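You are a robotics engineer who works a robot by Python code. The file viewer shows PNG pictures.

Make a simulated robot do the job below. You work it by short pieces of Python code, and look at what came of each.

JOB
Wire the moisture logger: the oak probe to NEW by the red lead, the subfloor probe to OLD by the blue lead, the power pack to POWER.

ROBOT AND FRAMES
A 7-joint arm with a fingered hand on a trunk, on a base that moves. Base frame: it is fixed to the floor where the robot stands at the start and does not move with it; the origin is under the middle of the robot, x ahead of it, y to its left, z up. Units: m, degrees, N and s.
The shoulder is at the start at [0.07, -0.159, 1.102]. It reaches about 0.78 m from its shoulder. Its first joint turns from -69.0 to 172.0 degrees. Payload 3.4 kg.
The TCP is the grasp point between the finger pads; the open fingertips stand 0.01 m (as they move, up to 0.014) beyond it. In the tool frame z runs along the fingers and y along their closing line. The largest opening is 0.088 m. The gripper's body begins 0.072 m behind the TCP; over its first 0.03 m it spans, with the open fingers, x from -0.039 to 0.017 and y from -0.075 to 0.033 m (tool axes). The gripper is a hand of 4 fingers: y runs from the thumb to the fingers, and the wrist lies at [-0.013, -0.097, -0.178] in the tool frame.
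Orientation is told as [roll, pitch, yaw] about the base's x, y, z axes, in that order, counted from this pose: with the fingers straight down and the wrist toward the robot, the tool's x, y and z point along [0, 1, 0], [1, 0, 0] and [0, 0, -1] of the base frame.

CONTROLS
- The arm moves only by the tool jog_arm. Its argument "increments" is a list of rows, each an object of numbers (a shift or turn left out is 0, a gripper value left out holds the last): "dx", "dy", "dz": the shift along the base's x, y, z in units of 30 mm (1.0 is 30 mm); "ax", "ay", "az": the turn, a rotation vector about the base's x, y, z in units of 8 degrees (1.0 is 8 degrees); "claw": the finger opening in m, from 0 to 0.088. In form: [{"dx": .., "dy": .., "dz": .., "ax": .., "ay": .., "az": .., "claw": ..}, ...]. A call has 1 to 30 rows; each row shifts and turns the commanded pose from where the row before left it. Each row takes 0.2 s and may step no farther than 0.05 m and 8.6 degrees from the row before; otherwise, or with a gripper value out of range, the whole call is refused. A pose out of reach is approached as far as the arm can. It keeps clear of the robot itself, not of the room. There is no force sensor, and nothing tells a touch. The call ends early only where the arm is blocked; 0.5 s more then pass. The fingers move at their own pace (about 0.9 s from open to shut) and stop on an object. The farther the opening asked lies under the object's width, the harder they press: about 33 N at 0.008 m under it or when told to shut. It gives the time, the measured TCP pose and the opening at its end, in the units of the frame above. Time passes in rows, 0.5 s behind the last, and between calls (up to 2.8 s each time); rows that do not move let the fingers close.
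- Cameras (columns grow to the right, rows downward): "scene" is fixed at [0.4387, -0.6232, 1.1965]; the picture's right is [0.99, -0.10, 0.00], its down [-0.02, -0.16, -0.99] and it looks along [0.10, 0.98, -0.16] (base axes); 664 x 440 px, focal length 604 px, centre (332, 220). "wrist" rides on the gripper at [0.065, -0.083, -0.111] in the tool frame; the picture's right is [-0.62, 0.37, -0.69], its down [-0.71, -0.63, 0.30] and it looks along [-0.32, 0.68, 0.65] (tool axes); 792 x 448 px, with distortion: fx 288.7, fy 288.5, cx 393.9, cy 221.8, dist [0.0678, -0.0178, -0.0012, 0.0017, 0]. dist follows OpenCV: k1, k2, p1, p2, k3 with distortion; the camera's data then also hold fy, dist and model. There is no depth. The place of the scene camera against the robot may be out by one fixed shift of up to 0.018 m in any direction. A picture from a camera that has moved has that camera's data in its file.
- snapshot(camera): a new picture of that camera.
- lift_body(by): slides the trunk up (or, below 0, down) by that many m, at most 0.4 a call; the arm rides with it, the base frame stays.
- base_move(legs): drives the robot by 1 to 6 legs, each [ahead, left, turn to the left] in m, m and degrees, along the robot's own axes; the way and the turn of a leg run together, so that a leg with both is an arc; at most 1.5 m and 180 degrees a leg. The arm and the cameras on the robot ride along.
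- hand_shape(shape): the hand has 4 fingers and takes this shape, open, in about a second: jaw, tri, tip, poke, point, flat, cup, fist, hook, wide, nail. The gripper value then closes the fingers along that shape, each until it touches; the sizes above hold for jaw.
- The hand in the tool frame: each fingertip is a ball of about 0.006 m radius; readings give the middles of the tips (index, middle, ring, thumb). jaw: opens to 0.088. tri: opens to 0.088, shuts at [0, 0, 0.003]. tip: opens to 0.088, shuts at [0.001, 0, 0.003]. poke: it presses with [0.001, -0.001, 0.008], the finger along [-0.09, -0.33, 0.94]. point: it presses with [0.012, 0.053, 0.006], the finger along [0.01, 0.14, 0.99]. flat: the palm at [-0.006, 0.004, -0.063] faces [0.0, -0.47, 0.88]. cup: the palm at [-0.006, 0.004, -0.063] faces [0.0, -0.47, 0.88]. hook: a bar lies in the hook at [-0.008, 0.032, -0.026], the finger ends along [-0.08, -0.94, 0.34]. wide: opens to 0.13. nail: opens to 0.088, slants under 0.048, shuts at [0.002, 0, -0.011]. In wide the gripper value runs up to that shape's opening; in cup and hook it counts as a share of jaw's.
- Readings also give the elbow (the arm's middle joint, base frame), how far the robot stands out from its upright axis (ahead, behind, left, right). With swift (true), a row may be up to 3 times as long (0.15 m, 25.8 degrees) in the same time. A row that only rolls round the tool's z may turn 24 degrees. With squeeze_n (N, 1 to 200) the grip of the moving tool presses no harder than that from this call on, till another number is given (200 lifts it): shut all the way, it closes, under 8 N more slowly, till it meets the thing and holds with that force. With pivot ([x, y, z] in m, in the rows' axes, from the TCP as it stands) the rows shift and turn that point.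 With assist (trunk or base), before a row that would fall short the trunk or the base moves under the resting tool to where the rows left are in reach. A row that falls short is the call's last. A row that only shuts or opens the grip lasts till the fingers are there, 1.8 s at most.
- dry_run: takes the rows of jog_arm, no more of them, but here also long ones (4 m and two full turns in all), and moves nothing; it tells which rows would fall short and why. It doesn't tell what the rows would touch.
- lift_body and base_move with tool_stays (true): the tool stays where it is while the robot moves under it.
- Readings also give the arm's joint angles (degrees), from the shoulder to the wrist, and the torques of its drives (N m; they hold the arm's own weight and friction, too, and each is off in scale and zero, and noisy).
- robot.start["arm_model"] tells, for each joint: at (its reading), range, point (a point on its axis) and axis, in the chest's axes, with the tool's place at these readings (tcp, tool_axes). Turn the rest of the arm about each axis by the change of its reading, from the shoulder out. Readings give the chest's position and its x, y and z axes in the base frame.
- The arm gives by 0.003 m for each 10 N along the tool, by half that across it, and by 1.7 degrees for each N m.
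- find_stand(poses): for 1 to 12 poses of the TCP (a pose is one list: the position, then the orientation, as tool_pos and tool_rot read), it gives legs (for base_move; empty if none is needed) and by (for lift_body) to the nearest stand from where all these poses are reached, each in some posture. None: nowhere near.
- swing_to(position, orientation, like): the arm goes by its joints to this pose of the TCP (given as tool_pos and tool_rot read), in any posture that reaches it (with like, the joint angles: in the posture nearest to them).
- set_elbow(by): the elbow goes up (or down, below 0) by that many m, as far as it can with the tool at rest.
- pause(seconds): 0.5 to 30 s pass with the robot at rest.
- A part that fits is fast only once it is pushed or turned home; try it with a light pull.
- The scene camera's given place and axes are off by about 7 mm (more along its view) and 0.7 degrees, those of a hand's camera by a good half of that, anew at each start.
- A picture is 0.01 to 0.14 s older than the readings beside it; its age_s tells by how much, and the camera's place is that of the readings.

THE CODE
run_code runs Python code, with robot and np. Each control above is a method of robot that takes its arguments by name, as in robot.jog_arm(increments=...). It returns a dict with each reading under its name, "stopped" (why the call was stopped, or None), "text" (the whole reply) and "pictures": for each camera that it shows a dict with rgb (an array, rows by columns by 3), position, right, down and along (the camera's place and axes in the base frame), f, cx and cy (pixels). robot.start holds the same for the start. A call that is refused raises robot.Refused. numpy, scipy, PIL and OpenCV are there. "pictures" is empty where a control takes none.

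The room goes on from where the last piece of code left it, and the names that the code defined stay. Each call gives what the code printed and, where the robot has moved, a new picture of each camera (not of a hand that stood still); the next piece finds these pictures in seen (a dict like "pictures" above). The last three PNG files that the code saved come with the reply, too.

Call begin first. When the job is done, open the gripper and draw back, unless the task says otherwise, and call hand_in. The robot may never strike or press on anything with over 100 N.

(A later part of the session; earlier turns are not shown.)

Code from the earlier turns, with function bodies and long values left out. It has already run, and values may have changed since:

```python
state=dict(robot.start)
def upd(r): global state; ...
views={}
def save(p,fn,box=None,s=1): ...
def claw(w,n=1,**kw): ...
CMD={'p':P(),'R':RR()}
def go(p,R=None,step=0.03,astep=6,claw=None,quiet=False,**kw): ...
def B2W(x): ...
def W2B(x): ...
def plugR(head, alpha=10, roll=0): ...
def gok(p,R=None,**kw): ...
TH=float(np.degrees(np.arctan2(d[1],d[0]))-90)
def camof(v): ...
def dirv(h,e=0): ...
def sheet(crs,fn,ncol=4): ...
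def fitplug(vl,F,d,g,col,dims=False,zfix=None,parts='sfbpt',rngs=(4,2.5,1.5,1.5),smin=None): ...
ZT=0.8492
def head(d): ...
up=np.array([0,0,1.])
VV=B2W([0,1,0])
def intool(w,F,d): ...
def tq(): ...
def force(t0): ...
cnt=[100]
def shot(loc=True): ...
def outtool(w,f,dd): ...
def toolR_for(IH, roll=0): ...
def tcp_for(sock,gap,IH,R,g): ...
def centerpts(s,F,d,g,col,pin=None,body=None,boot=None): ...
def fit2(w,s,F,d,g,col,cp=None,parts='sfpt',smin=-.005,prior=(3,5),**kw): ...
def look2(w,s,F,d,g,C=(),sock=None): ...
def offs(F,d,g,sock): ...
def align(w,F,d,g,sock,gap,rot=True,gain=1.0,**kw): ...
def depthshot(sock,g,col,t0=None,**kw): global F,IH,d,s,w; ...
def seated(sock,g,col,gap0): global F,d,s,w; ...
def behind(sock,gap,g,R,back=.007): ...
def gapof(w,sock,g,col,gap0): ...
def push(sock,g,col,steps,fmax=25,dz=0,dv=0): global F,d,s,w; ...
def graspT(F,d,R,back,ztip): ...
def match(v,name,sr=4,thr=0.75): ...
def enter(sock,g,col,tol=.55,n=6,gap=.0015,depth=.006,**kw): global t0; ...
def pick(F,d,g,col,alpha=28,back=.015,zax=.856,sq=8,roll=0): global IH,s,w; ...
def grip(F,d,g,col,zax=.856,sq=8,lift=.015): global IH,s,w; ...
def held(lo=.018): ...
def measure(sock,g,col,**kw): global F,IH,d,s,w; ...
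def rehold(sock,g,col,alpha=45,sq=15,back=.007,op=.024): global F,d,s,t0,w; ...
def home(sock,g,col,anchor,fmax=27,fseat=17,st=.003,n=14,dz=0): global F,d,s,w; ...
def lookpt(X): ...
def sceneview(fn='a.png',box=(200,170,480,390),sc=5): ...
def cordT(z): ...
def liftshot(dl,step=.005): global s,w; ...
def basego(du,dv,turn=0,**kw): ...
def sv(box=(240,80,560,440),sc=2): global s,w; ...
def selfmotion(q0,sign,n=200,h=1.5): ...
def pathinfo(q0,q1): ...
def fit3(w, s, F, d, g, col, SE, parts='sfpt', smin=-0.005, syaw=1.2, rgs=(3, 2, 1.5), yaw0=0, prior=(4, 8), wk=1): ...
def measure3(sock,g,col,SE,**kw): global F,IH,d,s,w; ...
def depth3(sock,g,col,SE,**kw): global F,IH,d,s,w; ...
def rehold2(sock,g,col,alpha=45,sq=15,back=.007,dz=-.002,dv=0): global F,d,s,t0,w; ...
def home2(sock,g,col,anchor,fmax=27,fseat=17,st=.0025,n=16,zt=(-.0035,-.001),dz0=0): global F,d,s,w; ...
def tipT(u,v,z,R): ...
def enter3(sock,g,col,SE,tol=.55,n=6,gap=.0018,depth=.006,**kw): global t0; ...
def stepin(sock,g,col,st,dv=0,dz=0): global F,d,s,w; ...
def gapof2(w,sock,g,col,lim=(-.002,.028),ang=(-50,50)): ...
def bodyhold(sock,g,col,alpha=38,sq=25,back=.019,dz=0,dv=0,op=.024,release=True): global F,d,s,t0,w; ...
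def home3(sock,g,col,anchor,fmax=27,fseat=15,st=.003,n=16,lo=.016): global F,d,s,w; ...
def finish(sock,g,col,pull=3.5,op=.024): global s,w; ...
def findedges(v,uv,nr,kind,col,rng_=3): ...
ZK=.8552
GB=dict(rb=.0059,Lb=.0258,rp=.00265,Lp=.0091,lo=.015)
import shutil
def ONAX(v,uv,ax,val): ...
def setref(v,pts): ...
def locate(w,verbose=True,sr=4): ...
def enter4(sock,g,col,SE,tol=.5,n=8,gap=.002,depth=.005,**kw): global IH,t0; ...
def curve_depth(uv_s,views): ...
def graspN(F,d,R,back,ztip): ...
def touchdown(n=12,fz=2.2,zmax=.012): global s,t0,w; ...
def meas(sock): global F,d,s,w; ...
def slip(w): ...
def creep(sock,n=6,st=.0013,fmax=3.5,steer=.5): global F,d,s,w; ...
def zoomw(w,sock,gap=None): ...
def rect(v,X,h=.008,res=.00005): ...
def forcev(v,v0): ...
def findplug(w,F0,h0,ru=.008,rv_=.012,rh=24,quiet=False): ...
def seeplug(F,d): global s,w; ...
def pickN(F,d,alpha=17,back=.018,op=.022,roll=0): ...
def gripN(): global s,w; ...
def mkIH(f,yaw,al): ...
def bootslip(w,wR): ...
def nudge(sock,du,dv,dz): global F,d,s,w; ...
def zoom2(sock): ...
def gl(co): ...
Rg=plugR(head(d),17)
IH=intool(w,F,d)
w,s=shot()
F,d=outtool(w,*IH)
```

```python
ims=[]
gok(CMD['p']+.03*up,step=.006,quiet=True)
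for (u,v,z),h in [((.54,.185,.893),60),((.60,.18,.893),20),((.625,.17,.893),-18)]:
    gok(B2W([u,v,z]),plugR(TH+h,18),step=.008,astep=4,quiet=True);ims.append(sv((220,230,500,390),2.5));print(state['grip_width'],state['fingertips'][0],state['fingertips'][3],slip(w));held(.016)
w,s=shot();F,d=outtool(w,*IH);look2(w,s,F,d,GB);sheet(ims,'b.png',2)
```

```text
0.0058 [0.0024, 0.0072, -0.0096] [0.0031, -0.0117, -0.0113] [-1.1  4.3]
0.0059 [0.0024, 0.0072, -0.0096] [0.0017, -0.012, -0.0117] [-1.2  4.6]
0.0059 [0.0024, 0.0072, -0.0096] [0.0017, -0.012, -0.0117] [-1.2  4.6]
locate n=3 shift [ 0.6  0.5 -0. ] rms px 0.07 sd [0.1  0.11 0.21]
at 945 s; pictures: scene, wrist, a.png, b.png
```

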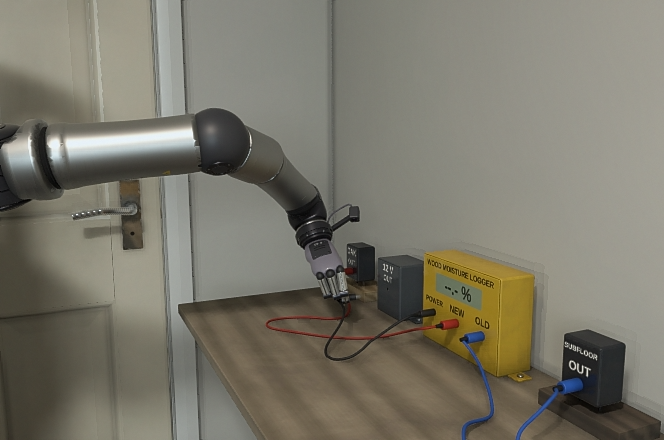

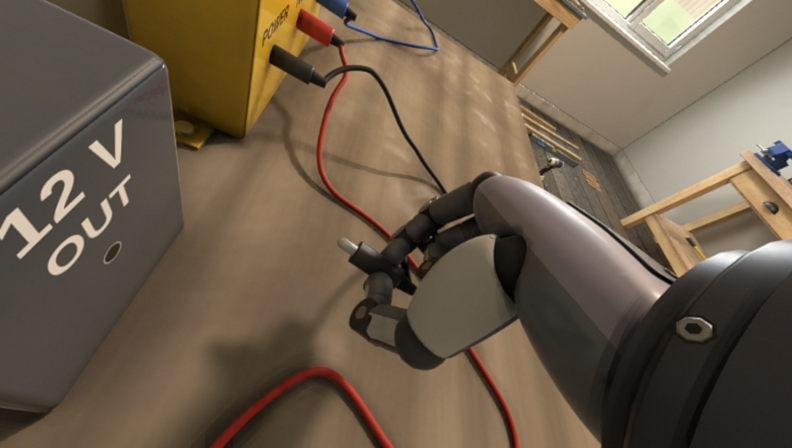

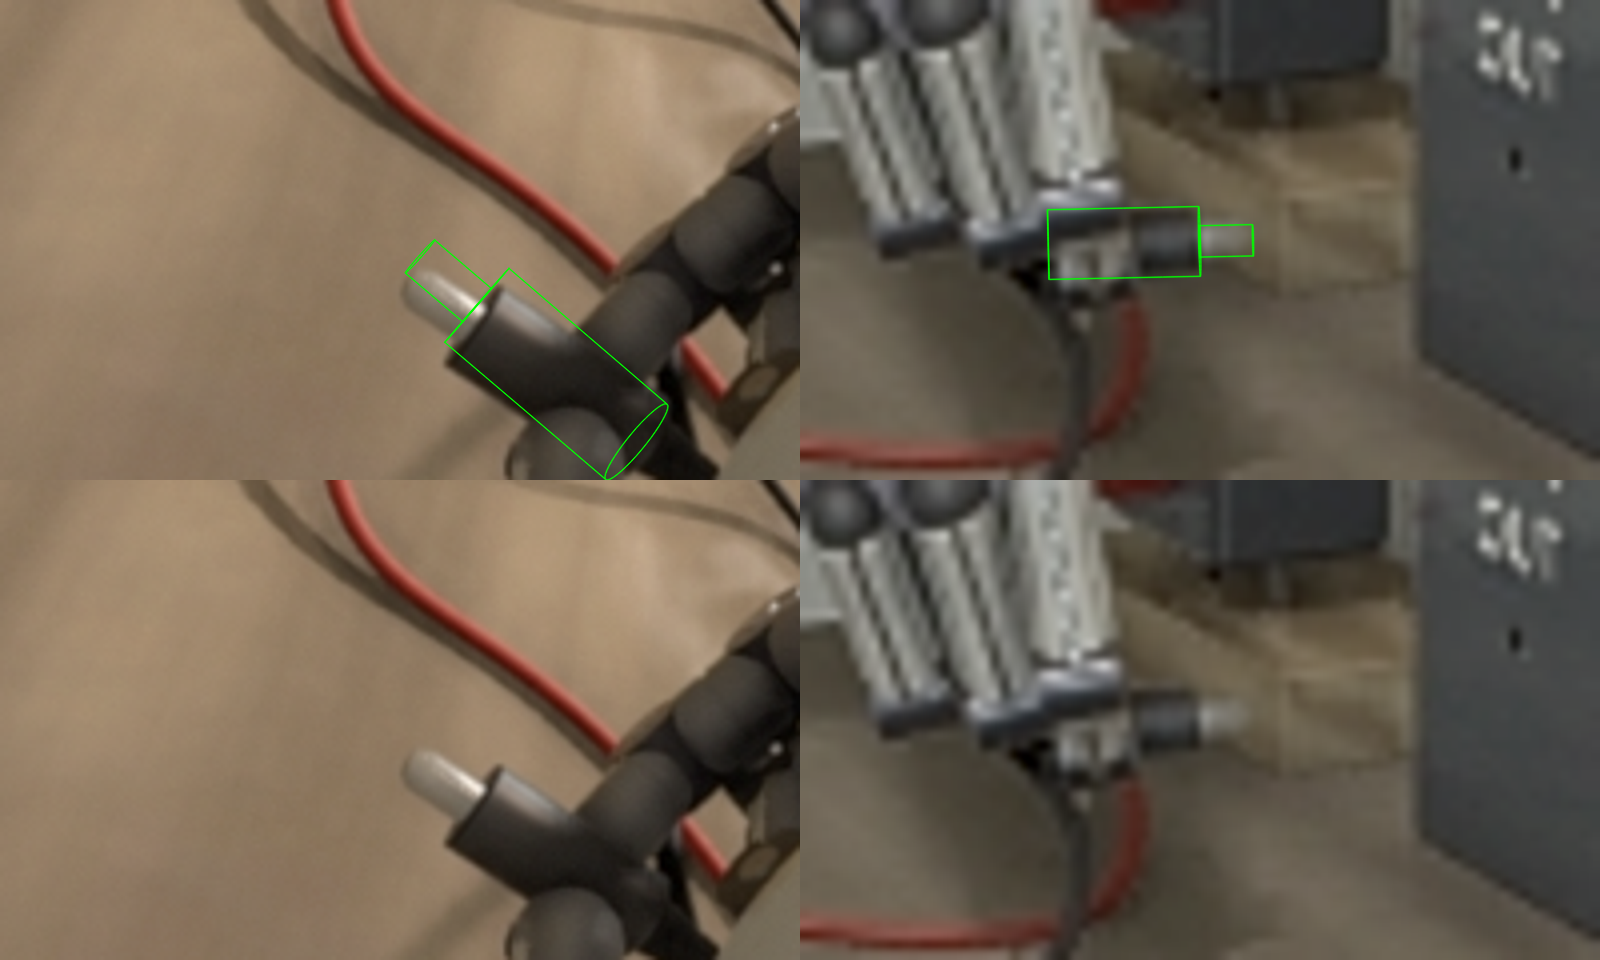

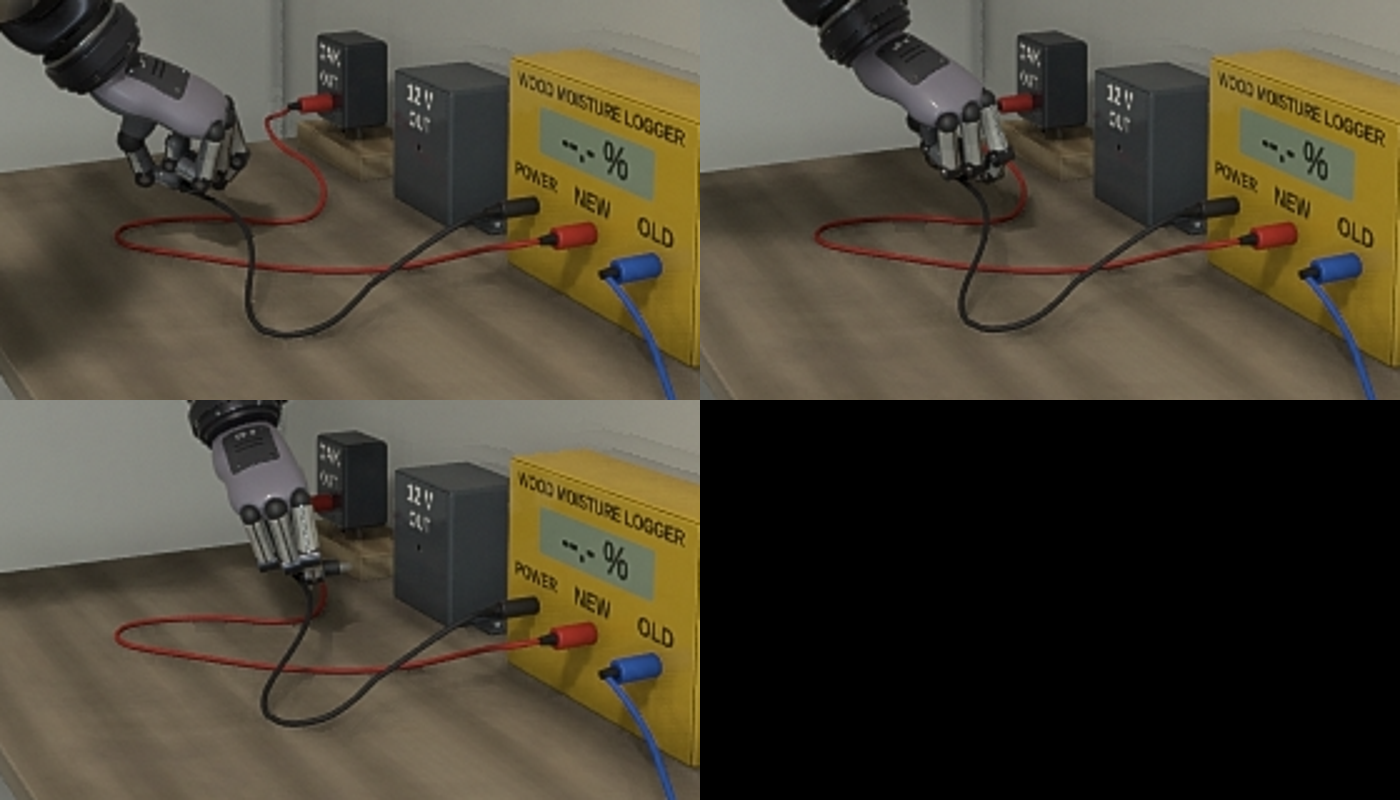

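```python
IH=mkIH([19,-2.2,-4.2],0,17);F,d=outtool(w,*IH);SEM=[('b',a,b) for a in(1,-1) for b in(-.002,-.004,-.006,-.008)]
F,d,C=fit3(w,s,F,d,GB,'black',SEM,syaw=3,yaw0=-1,rgs=(3,2,1.5));IHa=intool(w,F,d);look2(w,s,F,d,GB,C);shutil.copy('a.png','b.png')
gok(B2W([.635,.150,.886]),plugR(TH-22,18),step=.006,astep=4,quiet=True);w,s=shot();F,d=outtool(w,*IHa)
F,d,C=fit3(w,s,F,d,GB,'black',SEM,syaw=3,yaw0=-1,rgs=(3,2,1.5));IHb=intool(w,F,d);look2(w,s,F,d,GB,C);print(state['grip_width'],state['fingertips'][0],state['fingertips'][3])
```

```text
fit F [0.6413 0.1667 0.9015] head -16.1 elev 0.3 scene res [('b', 1.3, 1.0), ('b', 1.0, 1.0), ('b', 0.5, 1.0), ('b', 0.5, 1.0), ('b', 0.8, 1.0), ('b', 0.9, 1.0), ('b', 0.9, 1.0), ('b', 0.5, 1.0)]
in tool: F [18.7 -2.6 -4.4] yaw -2.1 alpha 17.8
locate n=2 shift [ 0.6 -0.1 -0.2] rms px 0.18 sd [0.08 0.09 0.21]
fit F [0.6515 0.1449 0.8948] head -20.4 elev -0.7 scene res [('b', 0.5, 1.0), ('b', -0.1, 1.0), ('b', 0.4, 1.0), ('b', 0.3, 1.0), ('b', 0.0, 1.0), ('b', 0.1, 1.0), ('b', 0.1, 1.0), ('b', 1.0, 1.0)]
in tool: F [18.7 -2.4 -4.2] yaw -1.8 alpha 18.5
0.0059 [0.0024, 0.0072, -0.0096] [0.0017, -0.012, -0.0117]
at 947 s; pictures: scene, wrist, b.png, a.png
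```

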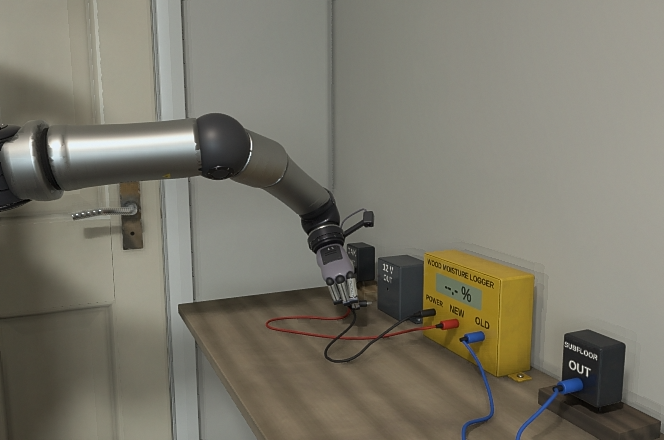

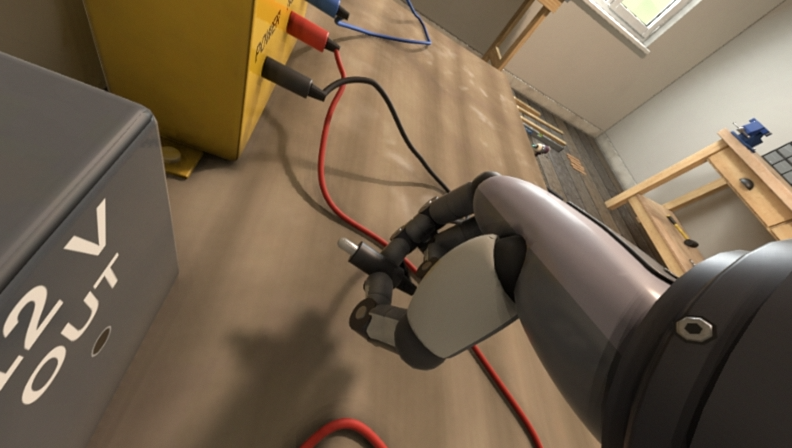

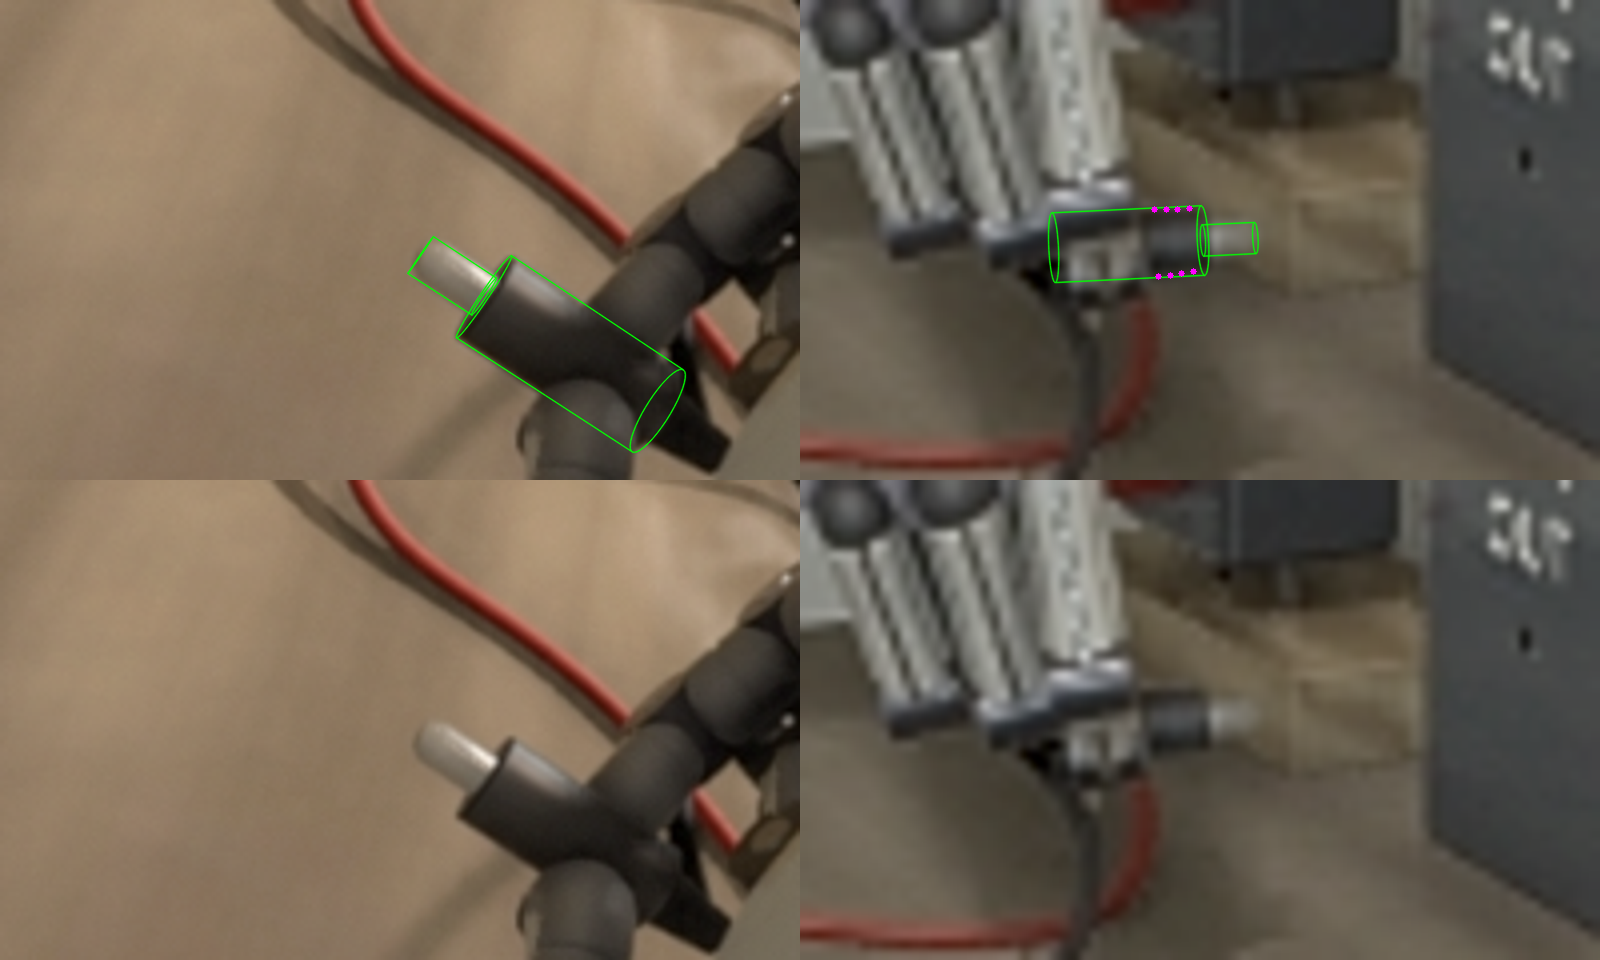

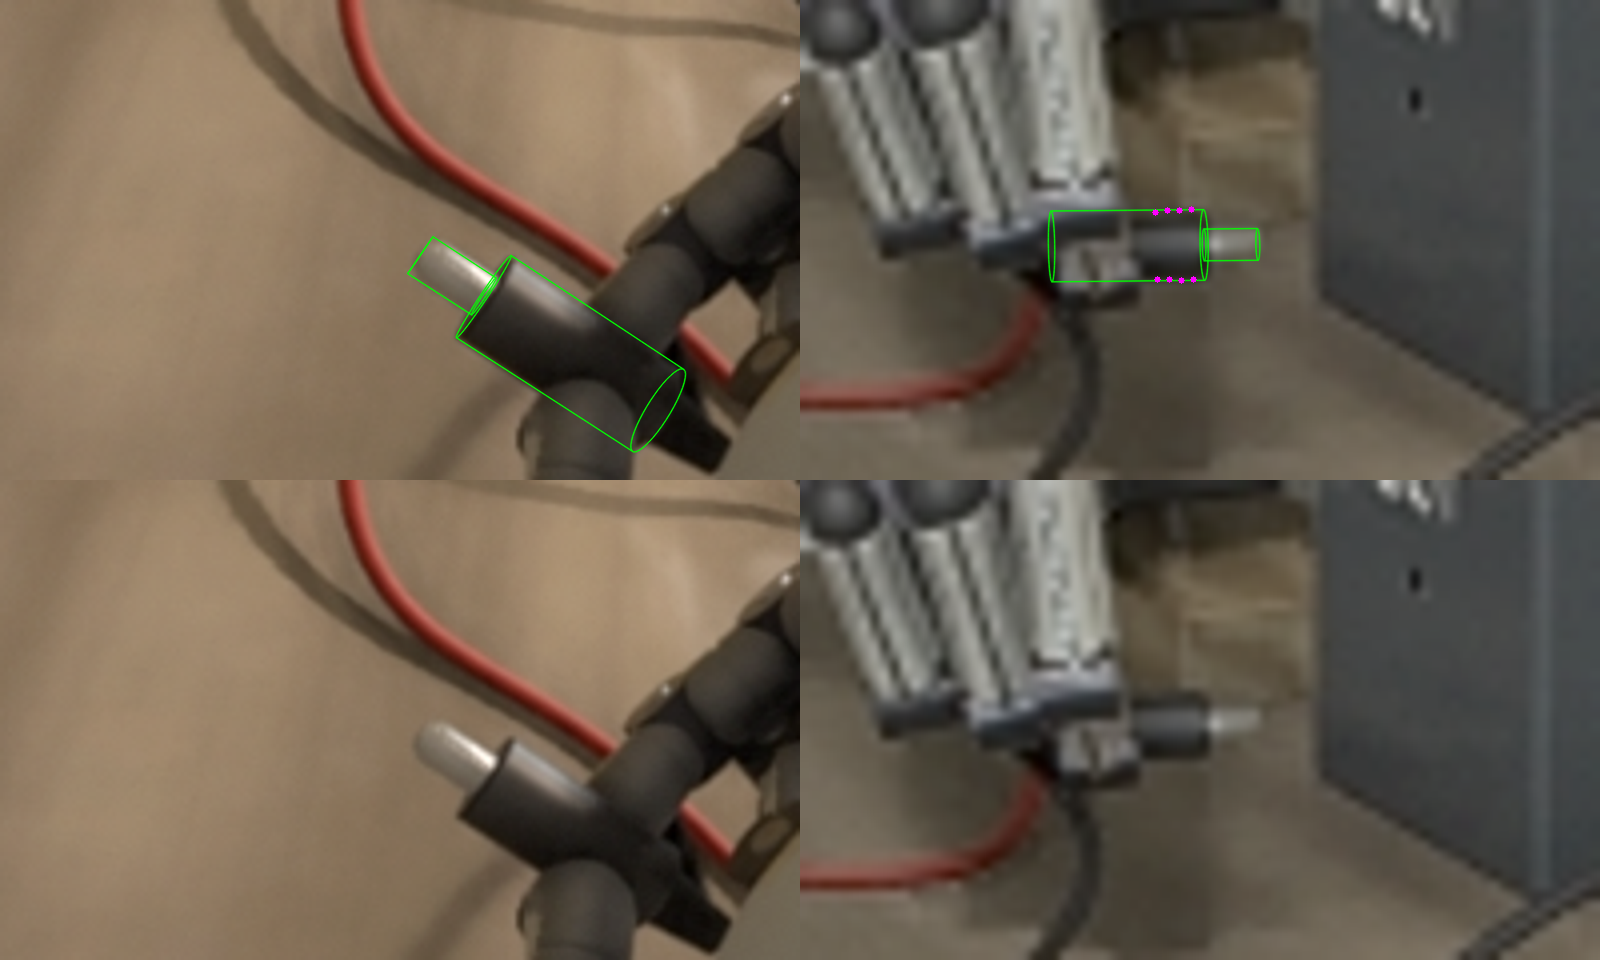

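```python
IH=mkIH([18.7,-2.5,-4.3],-2,18.1);Ri=toolR_for(IH)
gok(tcp_for('V12',.048,IH,Ri,GB),Ri,step=.006,astep=4);e=meas('V12')
align(w,F,d,GB,'V12',.030,rot=True,step=.004);e=meas('V12');t0=tq()
align(w,F,d,GB,'V12',.019,rot=False,step=.003);e=meas('V12');print(W2B(force(t0)).round(1),slip(w),W2B(camof(w)[0]),head(d)-TH,d[2]);save(w,'w.png',s=2)
```

```text
read-cmd mm [ 2.3 -0.5 -2.8] deg [-0.   0.1 -0.4] | fk-cmd [ 0.  -2.5 -0.7] [-0.   0.1 -0.4] grip 0.0059
locate n=7 shift [-0.2 -0.2  0. ] rms px 0.12 sd [0.09 0.15 0.17]
tip-socket mm (u,v,z) [-47.81  -2.61  -1.6 ]
  read-cmd mm [-0.2  0.3 -1.1] deg [ 0.3  0.  -0.1] | fk-cmd [-0.6  0.2  0.5] [ 0.3 -0.1 -0.1] grip 0.0059
locate n=7 shift [ 0.4 -0.2 -0.2] rms px 0.3 sd [0.08 0.21 0.22]
tip-socket mm (u,v,z) [-30.01   2.41   0.83]
  read-cmd mm [-0.8 -0.1 -0.6] deg [ 0.4  0.  -0.2] | fk-cmd [-1.2 -0.2  0.2] [ 0.3 -0.1 -0.2] grip 0.0059
locate n=6 shift [ 0.5  0.1 -0.5] rms px 0.21 sd [0.07 0.23 0.24]
tip-socket mm (u,v,z) [-19.62  -0.15  -0.45]
[-0.4  0.4  1.1] [0.1 0.4] [0.7019 0.2753 1.0163] 0.19613328477122494 0.004470452497585816
at 951 s; pictures: scene, wrist, a.png, w.png
```

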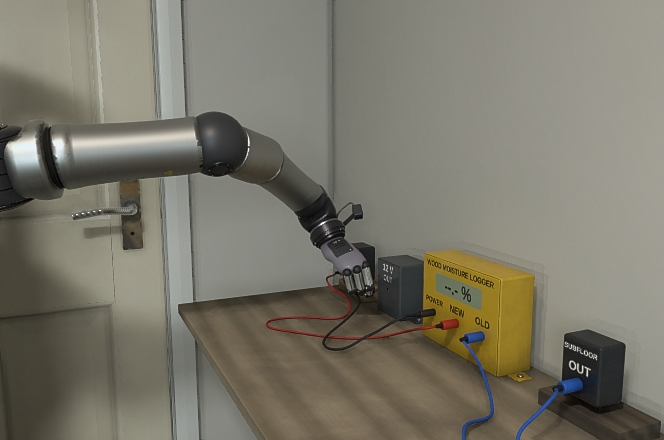

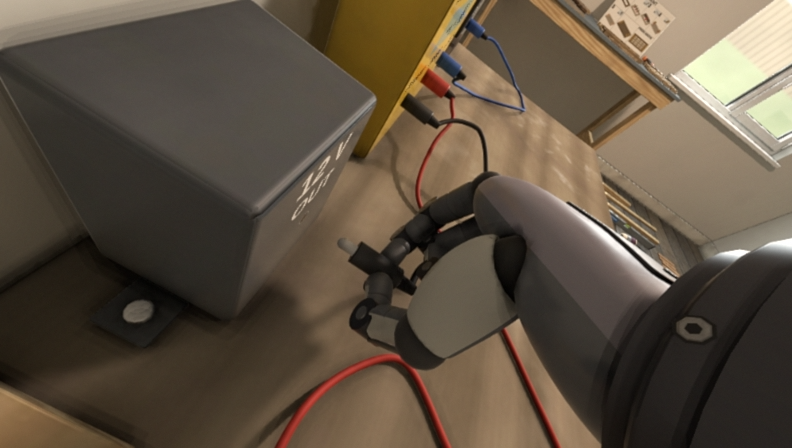

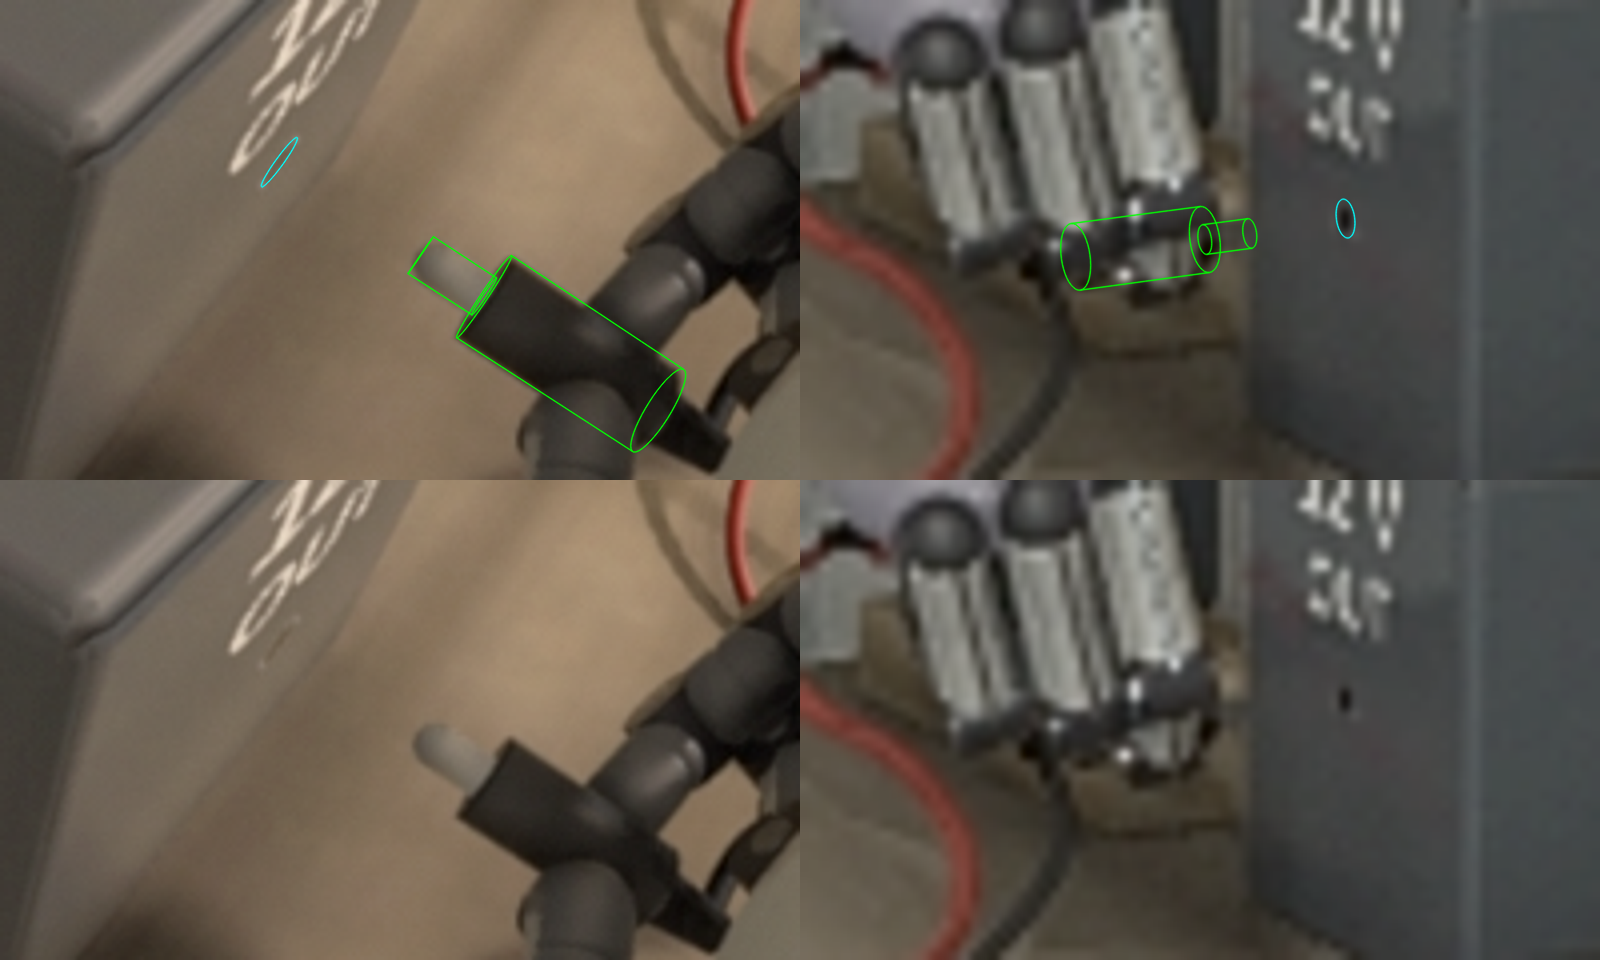

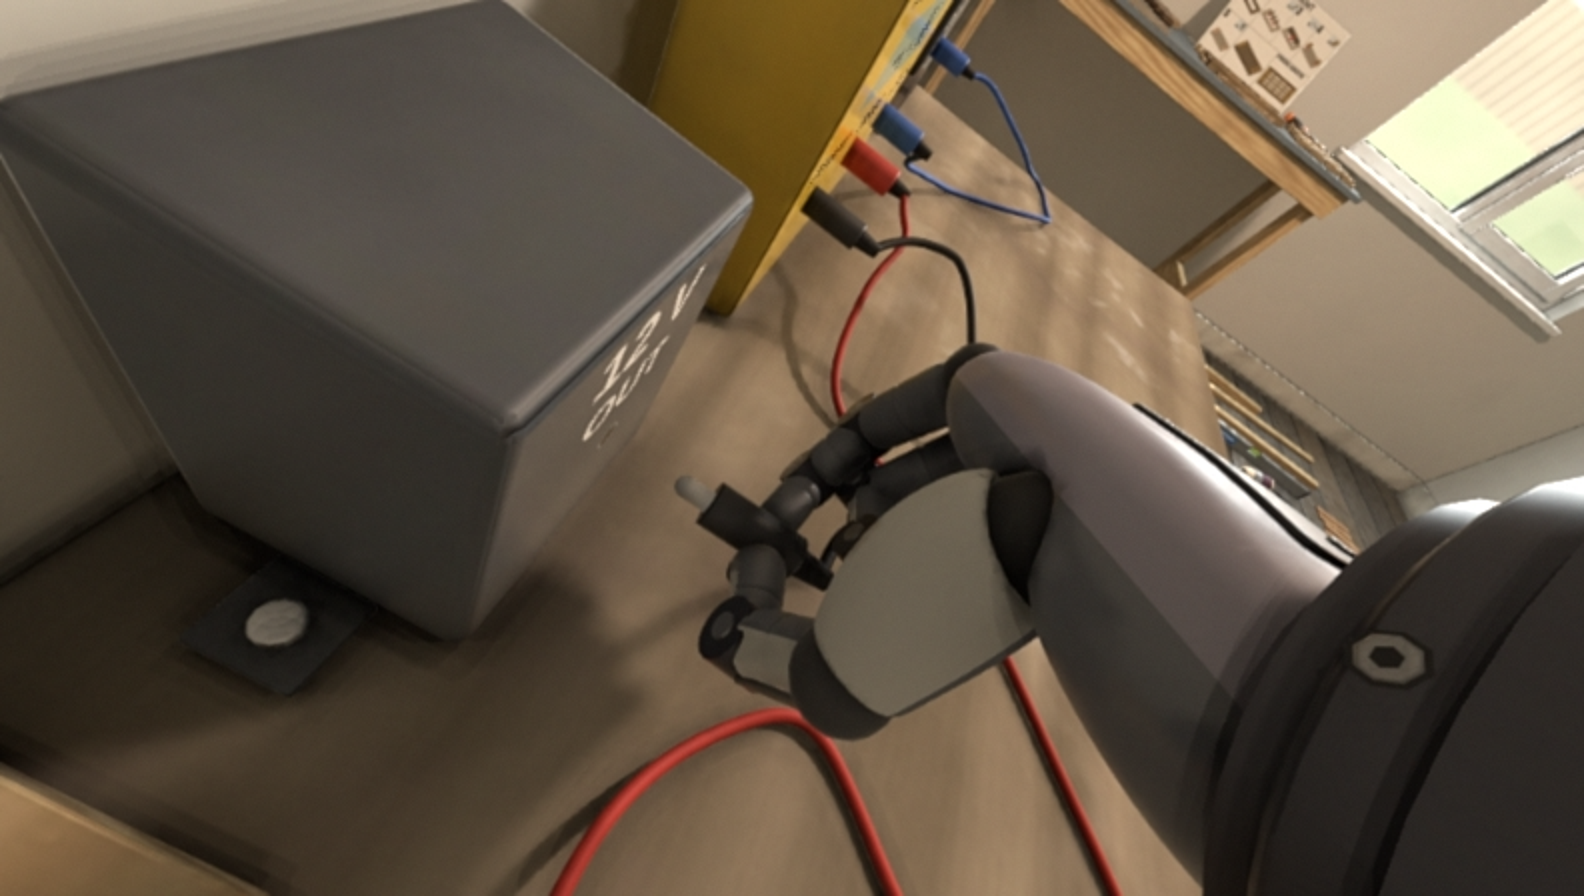

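```python
setref(w,[((138.3,311.3),up,.8535),((255,212),VV,.2355),((371,100),VV,.157),((228,316),up,.8505),((432,121),VV,.048),((448,93),VV,-.012),((483,35),VV,-.247),((522,108),up,.851),((144,346),up,.8512)])
for gp in(.011,.006,.002):
    align(w,F,d,GB,'V12',gp,rot=False,gain=.7,step=.002);e=meas('V12')
for i in range(3):
    if np.hypot(e[1],e[2])<.6: break
    align(w,F,d,GB,'V12',.002,rot=False,gain=.6,step=.002);e=meas('V12')
shutil.copy('a.png','b.png');assert np.hypot(e[1],e[2])<.8
t0=tq();wR=w
for i in range(9):
    k=.5 if e[0]<1.5 else .4
    e,f,sl=nudge('V12',1.1,-k*(e[1]-.1),-k*e[2]);print('   depth',round(e[0]-sl[0],1))
    if np.linalg.norm(f)>5 or sl[0]>2: break
zoom2('V12')
```

```text
[[ 0.754  0.25   0.853]
 [ 0.723  0.236  0.948]
 [ 0.724  0.157  0.946]
 [ 0.724  0.235  0.85 ]
 [ 0.692  0.048  0.9  ]
 [ 0.693 -0.012  0.901]
 [ 0.693 -0.247  0.9  ]
 [ 0.567 -0.27   0.851]
 [ 0.742  0.26   0.851]]
  read-cmd mm [-0.8  0.1 -2.3] deg [ 0.4  0.  -0.2] | fk-cmd [-2.  -0.7 -1.1] [ 0.4 -0.  -0.2] grip 0.0058
landmarks n=9 shift [ 0.5 -0.6 -0.2] res px [0.3 0.4 0.5 0.1 0.1 0.2 0.1 0.2 0.1]
tip-socket mm (u,v,z) [-11.59  -0.65  -1.13]
  read-cmd mm [ 0.1 -0.8 -1.9] deg [ 0.4  0.1 -0.1] | fk-cmd [-1.3 -0.6  0.1] [ 0.3 -0.1 -0.1] grip 0.0058
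landmarks n=9 shift [ 0.5 -0.2 -0.1] res px [0.8 0.7 0.6 0.4 0.1 0.2 0.  0.2 0.9]
tip-socket mm (u,v,z) [-5.78 -0.33  0.48]
  read-cmd mm [-0.9 -1.2 -1.7] deg [ 0.4 -0.1 -0.1] | fk-cmd [-1.2 -2.1 -0.3] [ 0.4 -0.  -0.2] grip 0.0058
landmarks n=8 shift [ 0.8 -0.5 -0.3] res px [0.8 0.7 0.6 0.1 0.3 0.1 0.4 0.4]
tip-socket mm (u,v,z) [-2.08 -1.07  0.27]
  read-cmd mm [-0.6 -1.6 -1.6] deg [ 0.4 -0.1 -0.1] | fk-cmd [-0.6 -2.4 -0.3] [ 0.4 -0.1 -0.2] grip 0.0058
landmarks n=8 shift [ 0.6 -0.7 -0.5] res px [0.7 0.3 0.5 0.  0.2 0.1 0.3 0.1]
tip-socket mm (u,v,z) [-1.89 -1.16 -0.05]
  read-cmd mm [ 0.  -0.5 -1.9] deg [ 0.4 -0.1 -0.1] | fk-cmd [-1.  -1.1 -1. ] [ 0.4 -0.1 -0.1] grip 0.0058
landmarks n=8 shift [-0.1 -0.4 -0.5] res px [0.8 0.4 0.2 0.1 0.2 0.1 0.2 0.4]
tip-socket mm (u,v,z) [-1.85  0.65 -0.5 ]
  read-cmd mm [ 0.1 -0.1 -2.1] deg [ 0.4 -0.1 -0.1] | fk-cmd [-1.  -0.8 -1.3] [ 0.4 -0.1 -0.1] grip 0.0058
landmarks n=8 shift [-0.2 -0.2 -0.3] res px [0.8 0.3 0.4 0.2 0.4 0.1 0.3 0.6]
tip-socket mm (u,v,z) [-1.87  0.86 -0.31]
Traceback (most recent call last):
  File "code214", line 7, in <module>
    shutil.copy('a.png','b.png');assert np.hypot(e[1],e[2])<.8
                                        ^^^^^^^^^^^^^^^^^^^^^^
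AssertionError
at 956 s; pictures: scene, wrist, a.png, b.png
```

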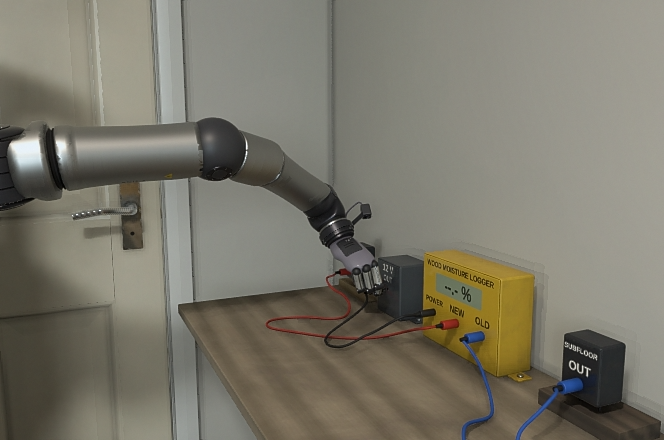

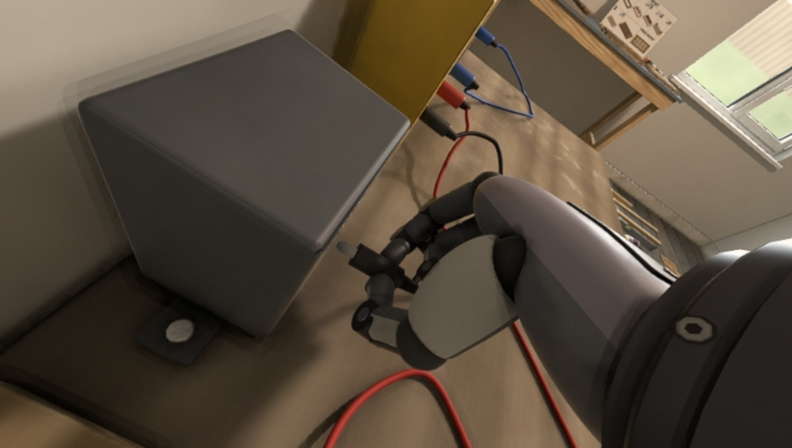

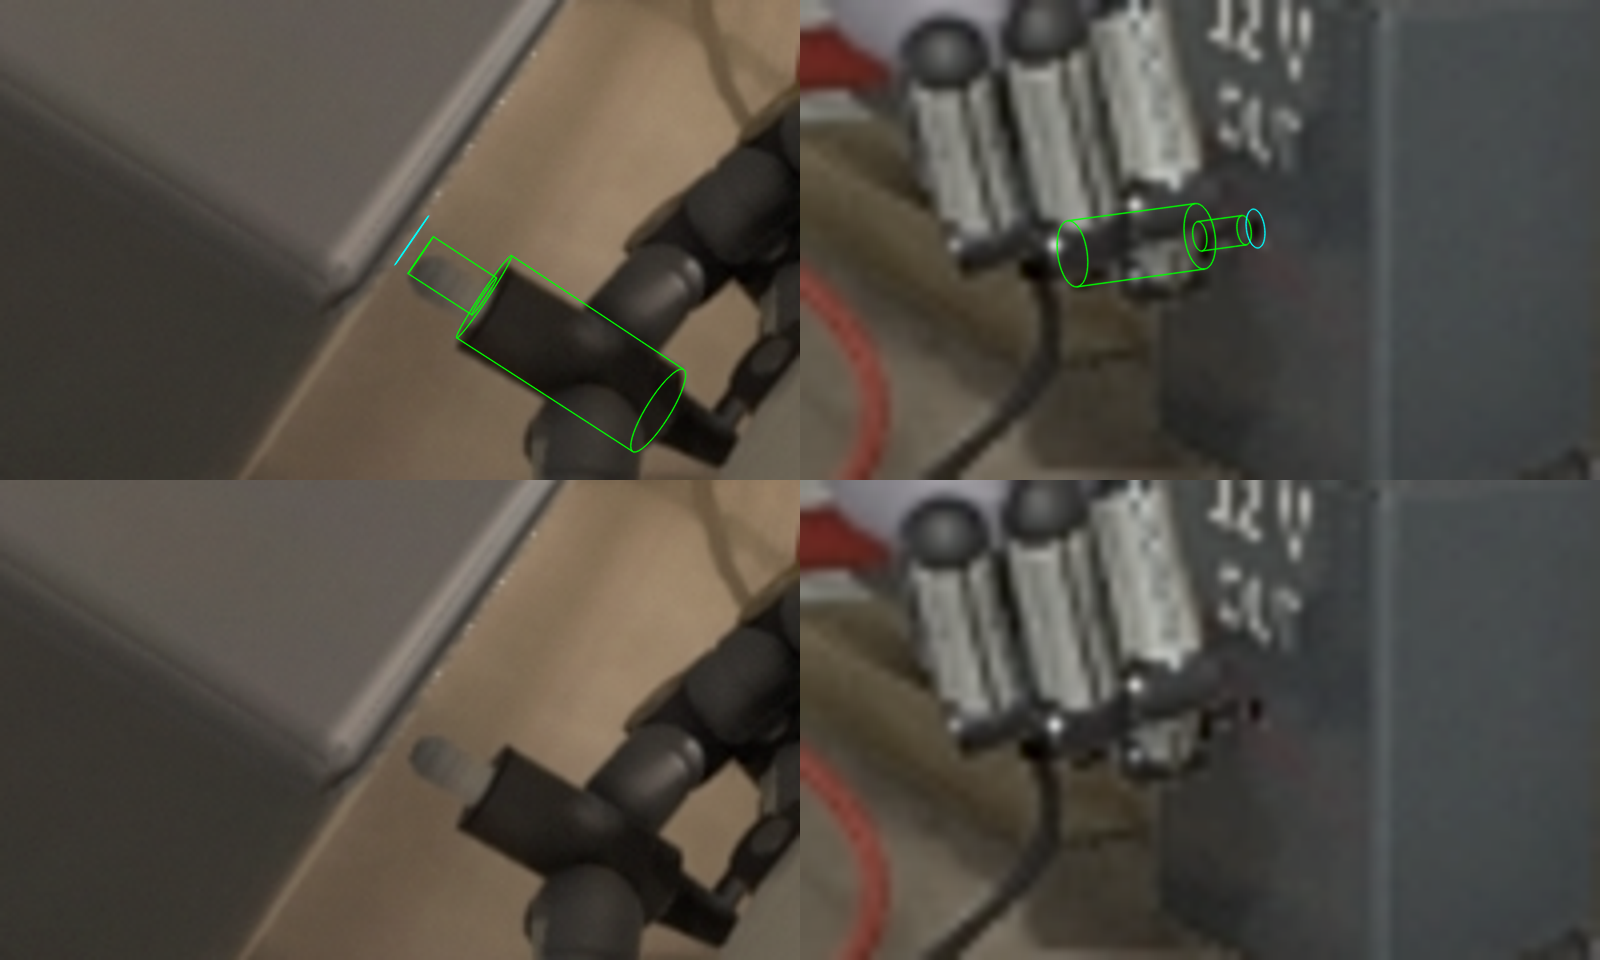

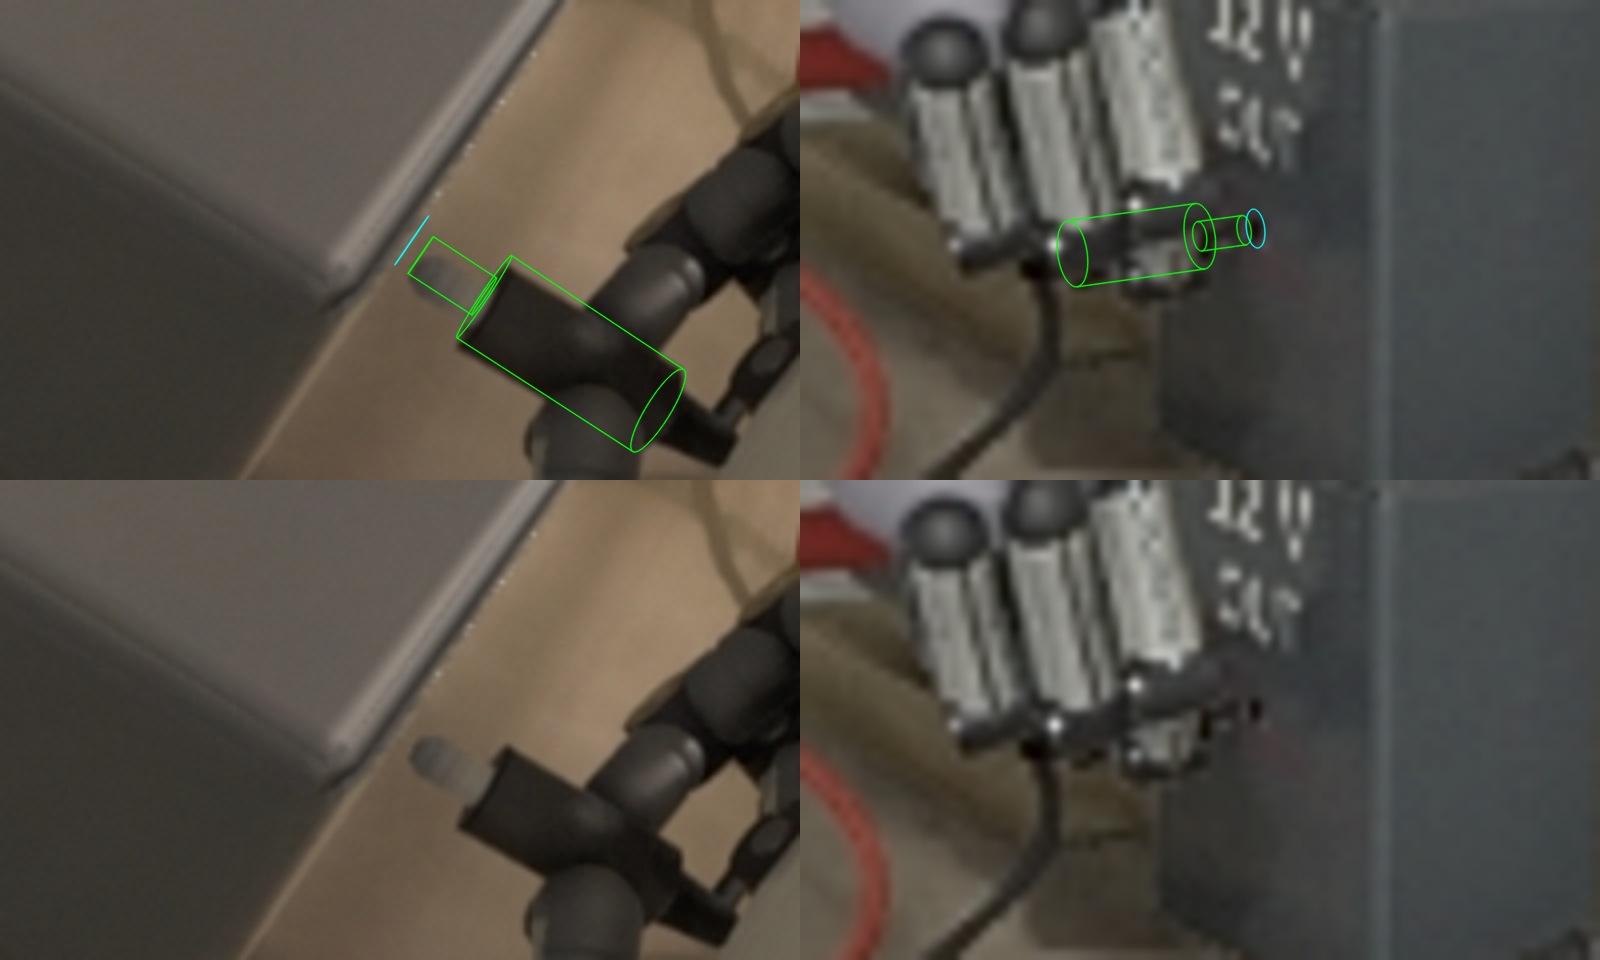

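```python
print(state['fingertips'][0],state['fingertips'][3],[slip(views['w%d'%i]) for i in range(cnt[0]-6,cnt[0]+1)])
F,d=outtool(w,*IH);z0=F[2];F,d,_=fitplug([w],F,d,GB,'black',zfix=z0,parts='sf',smin=-.010,rngs=(4,2.5,1.5));IH=intool(w,F,d);e=offs(F,d,GB,'V12');look2(w,s,F,d,GB,(),'V12');shutil.copy('a.png','b.png')
align(w,F,d,GB,'V12',.003,rot=True,step=.002);e=meas('V12');print(slip(w),head(d)-TH)
```

```text
[0.0024, 0.0072, -0.0096] [0.0008, -0.012, -0.0121] [array([0.1, 0.4]), array([-0.4,  2.5]), array([-0.4,  2.5]), array([-0.3,  2.6]), array([-0.4,  2.5]), array([-0.3,  2.5]), array([-0.4,  2.6])]
plug F [0.709  0.1981 0.8989] head(bench) 3.2 elev 0.0 dims  med res 0.4
in tool: F [18.2 -3.8 -4.4] yaw -4.9 alpha 18.5
tip-socket mm (u,v,z) [-2.34  2.62 -0.41]
  read-cmd mm [ 0.6 -0.7 -1.4] deg [ 0.5  0.2 -0. ] | fk-cmd [ 0.2 -0.8 -0.2] [ 0.4  0.  -0.1] grip 0.0059
landmarks n=8 shift [ 0.5 -0.4  0.1] res px [0.8 0.6 1.1 0.1 0.5 0.  0.7 0.1]
tip-socket mm (u,v,z) [-2.04 -0.52  0.59]
[ 0.1 -0.7] 0.09501946729572452
at 957 s; pictures: scene, wrist, b.png, a.png
```

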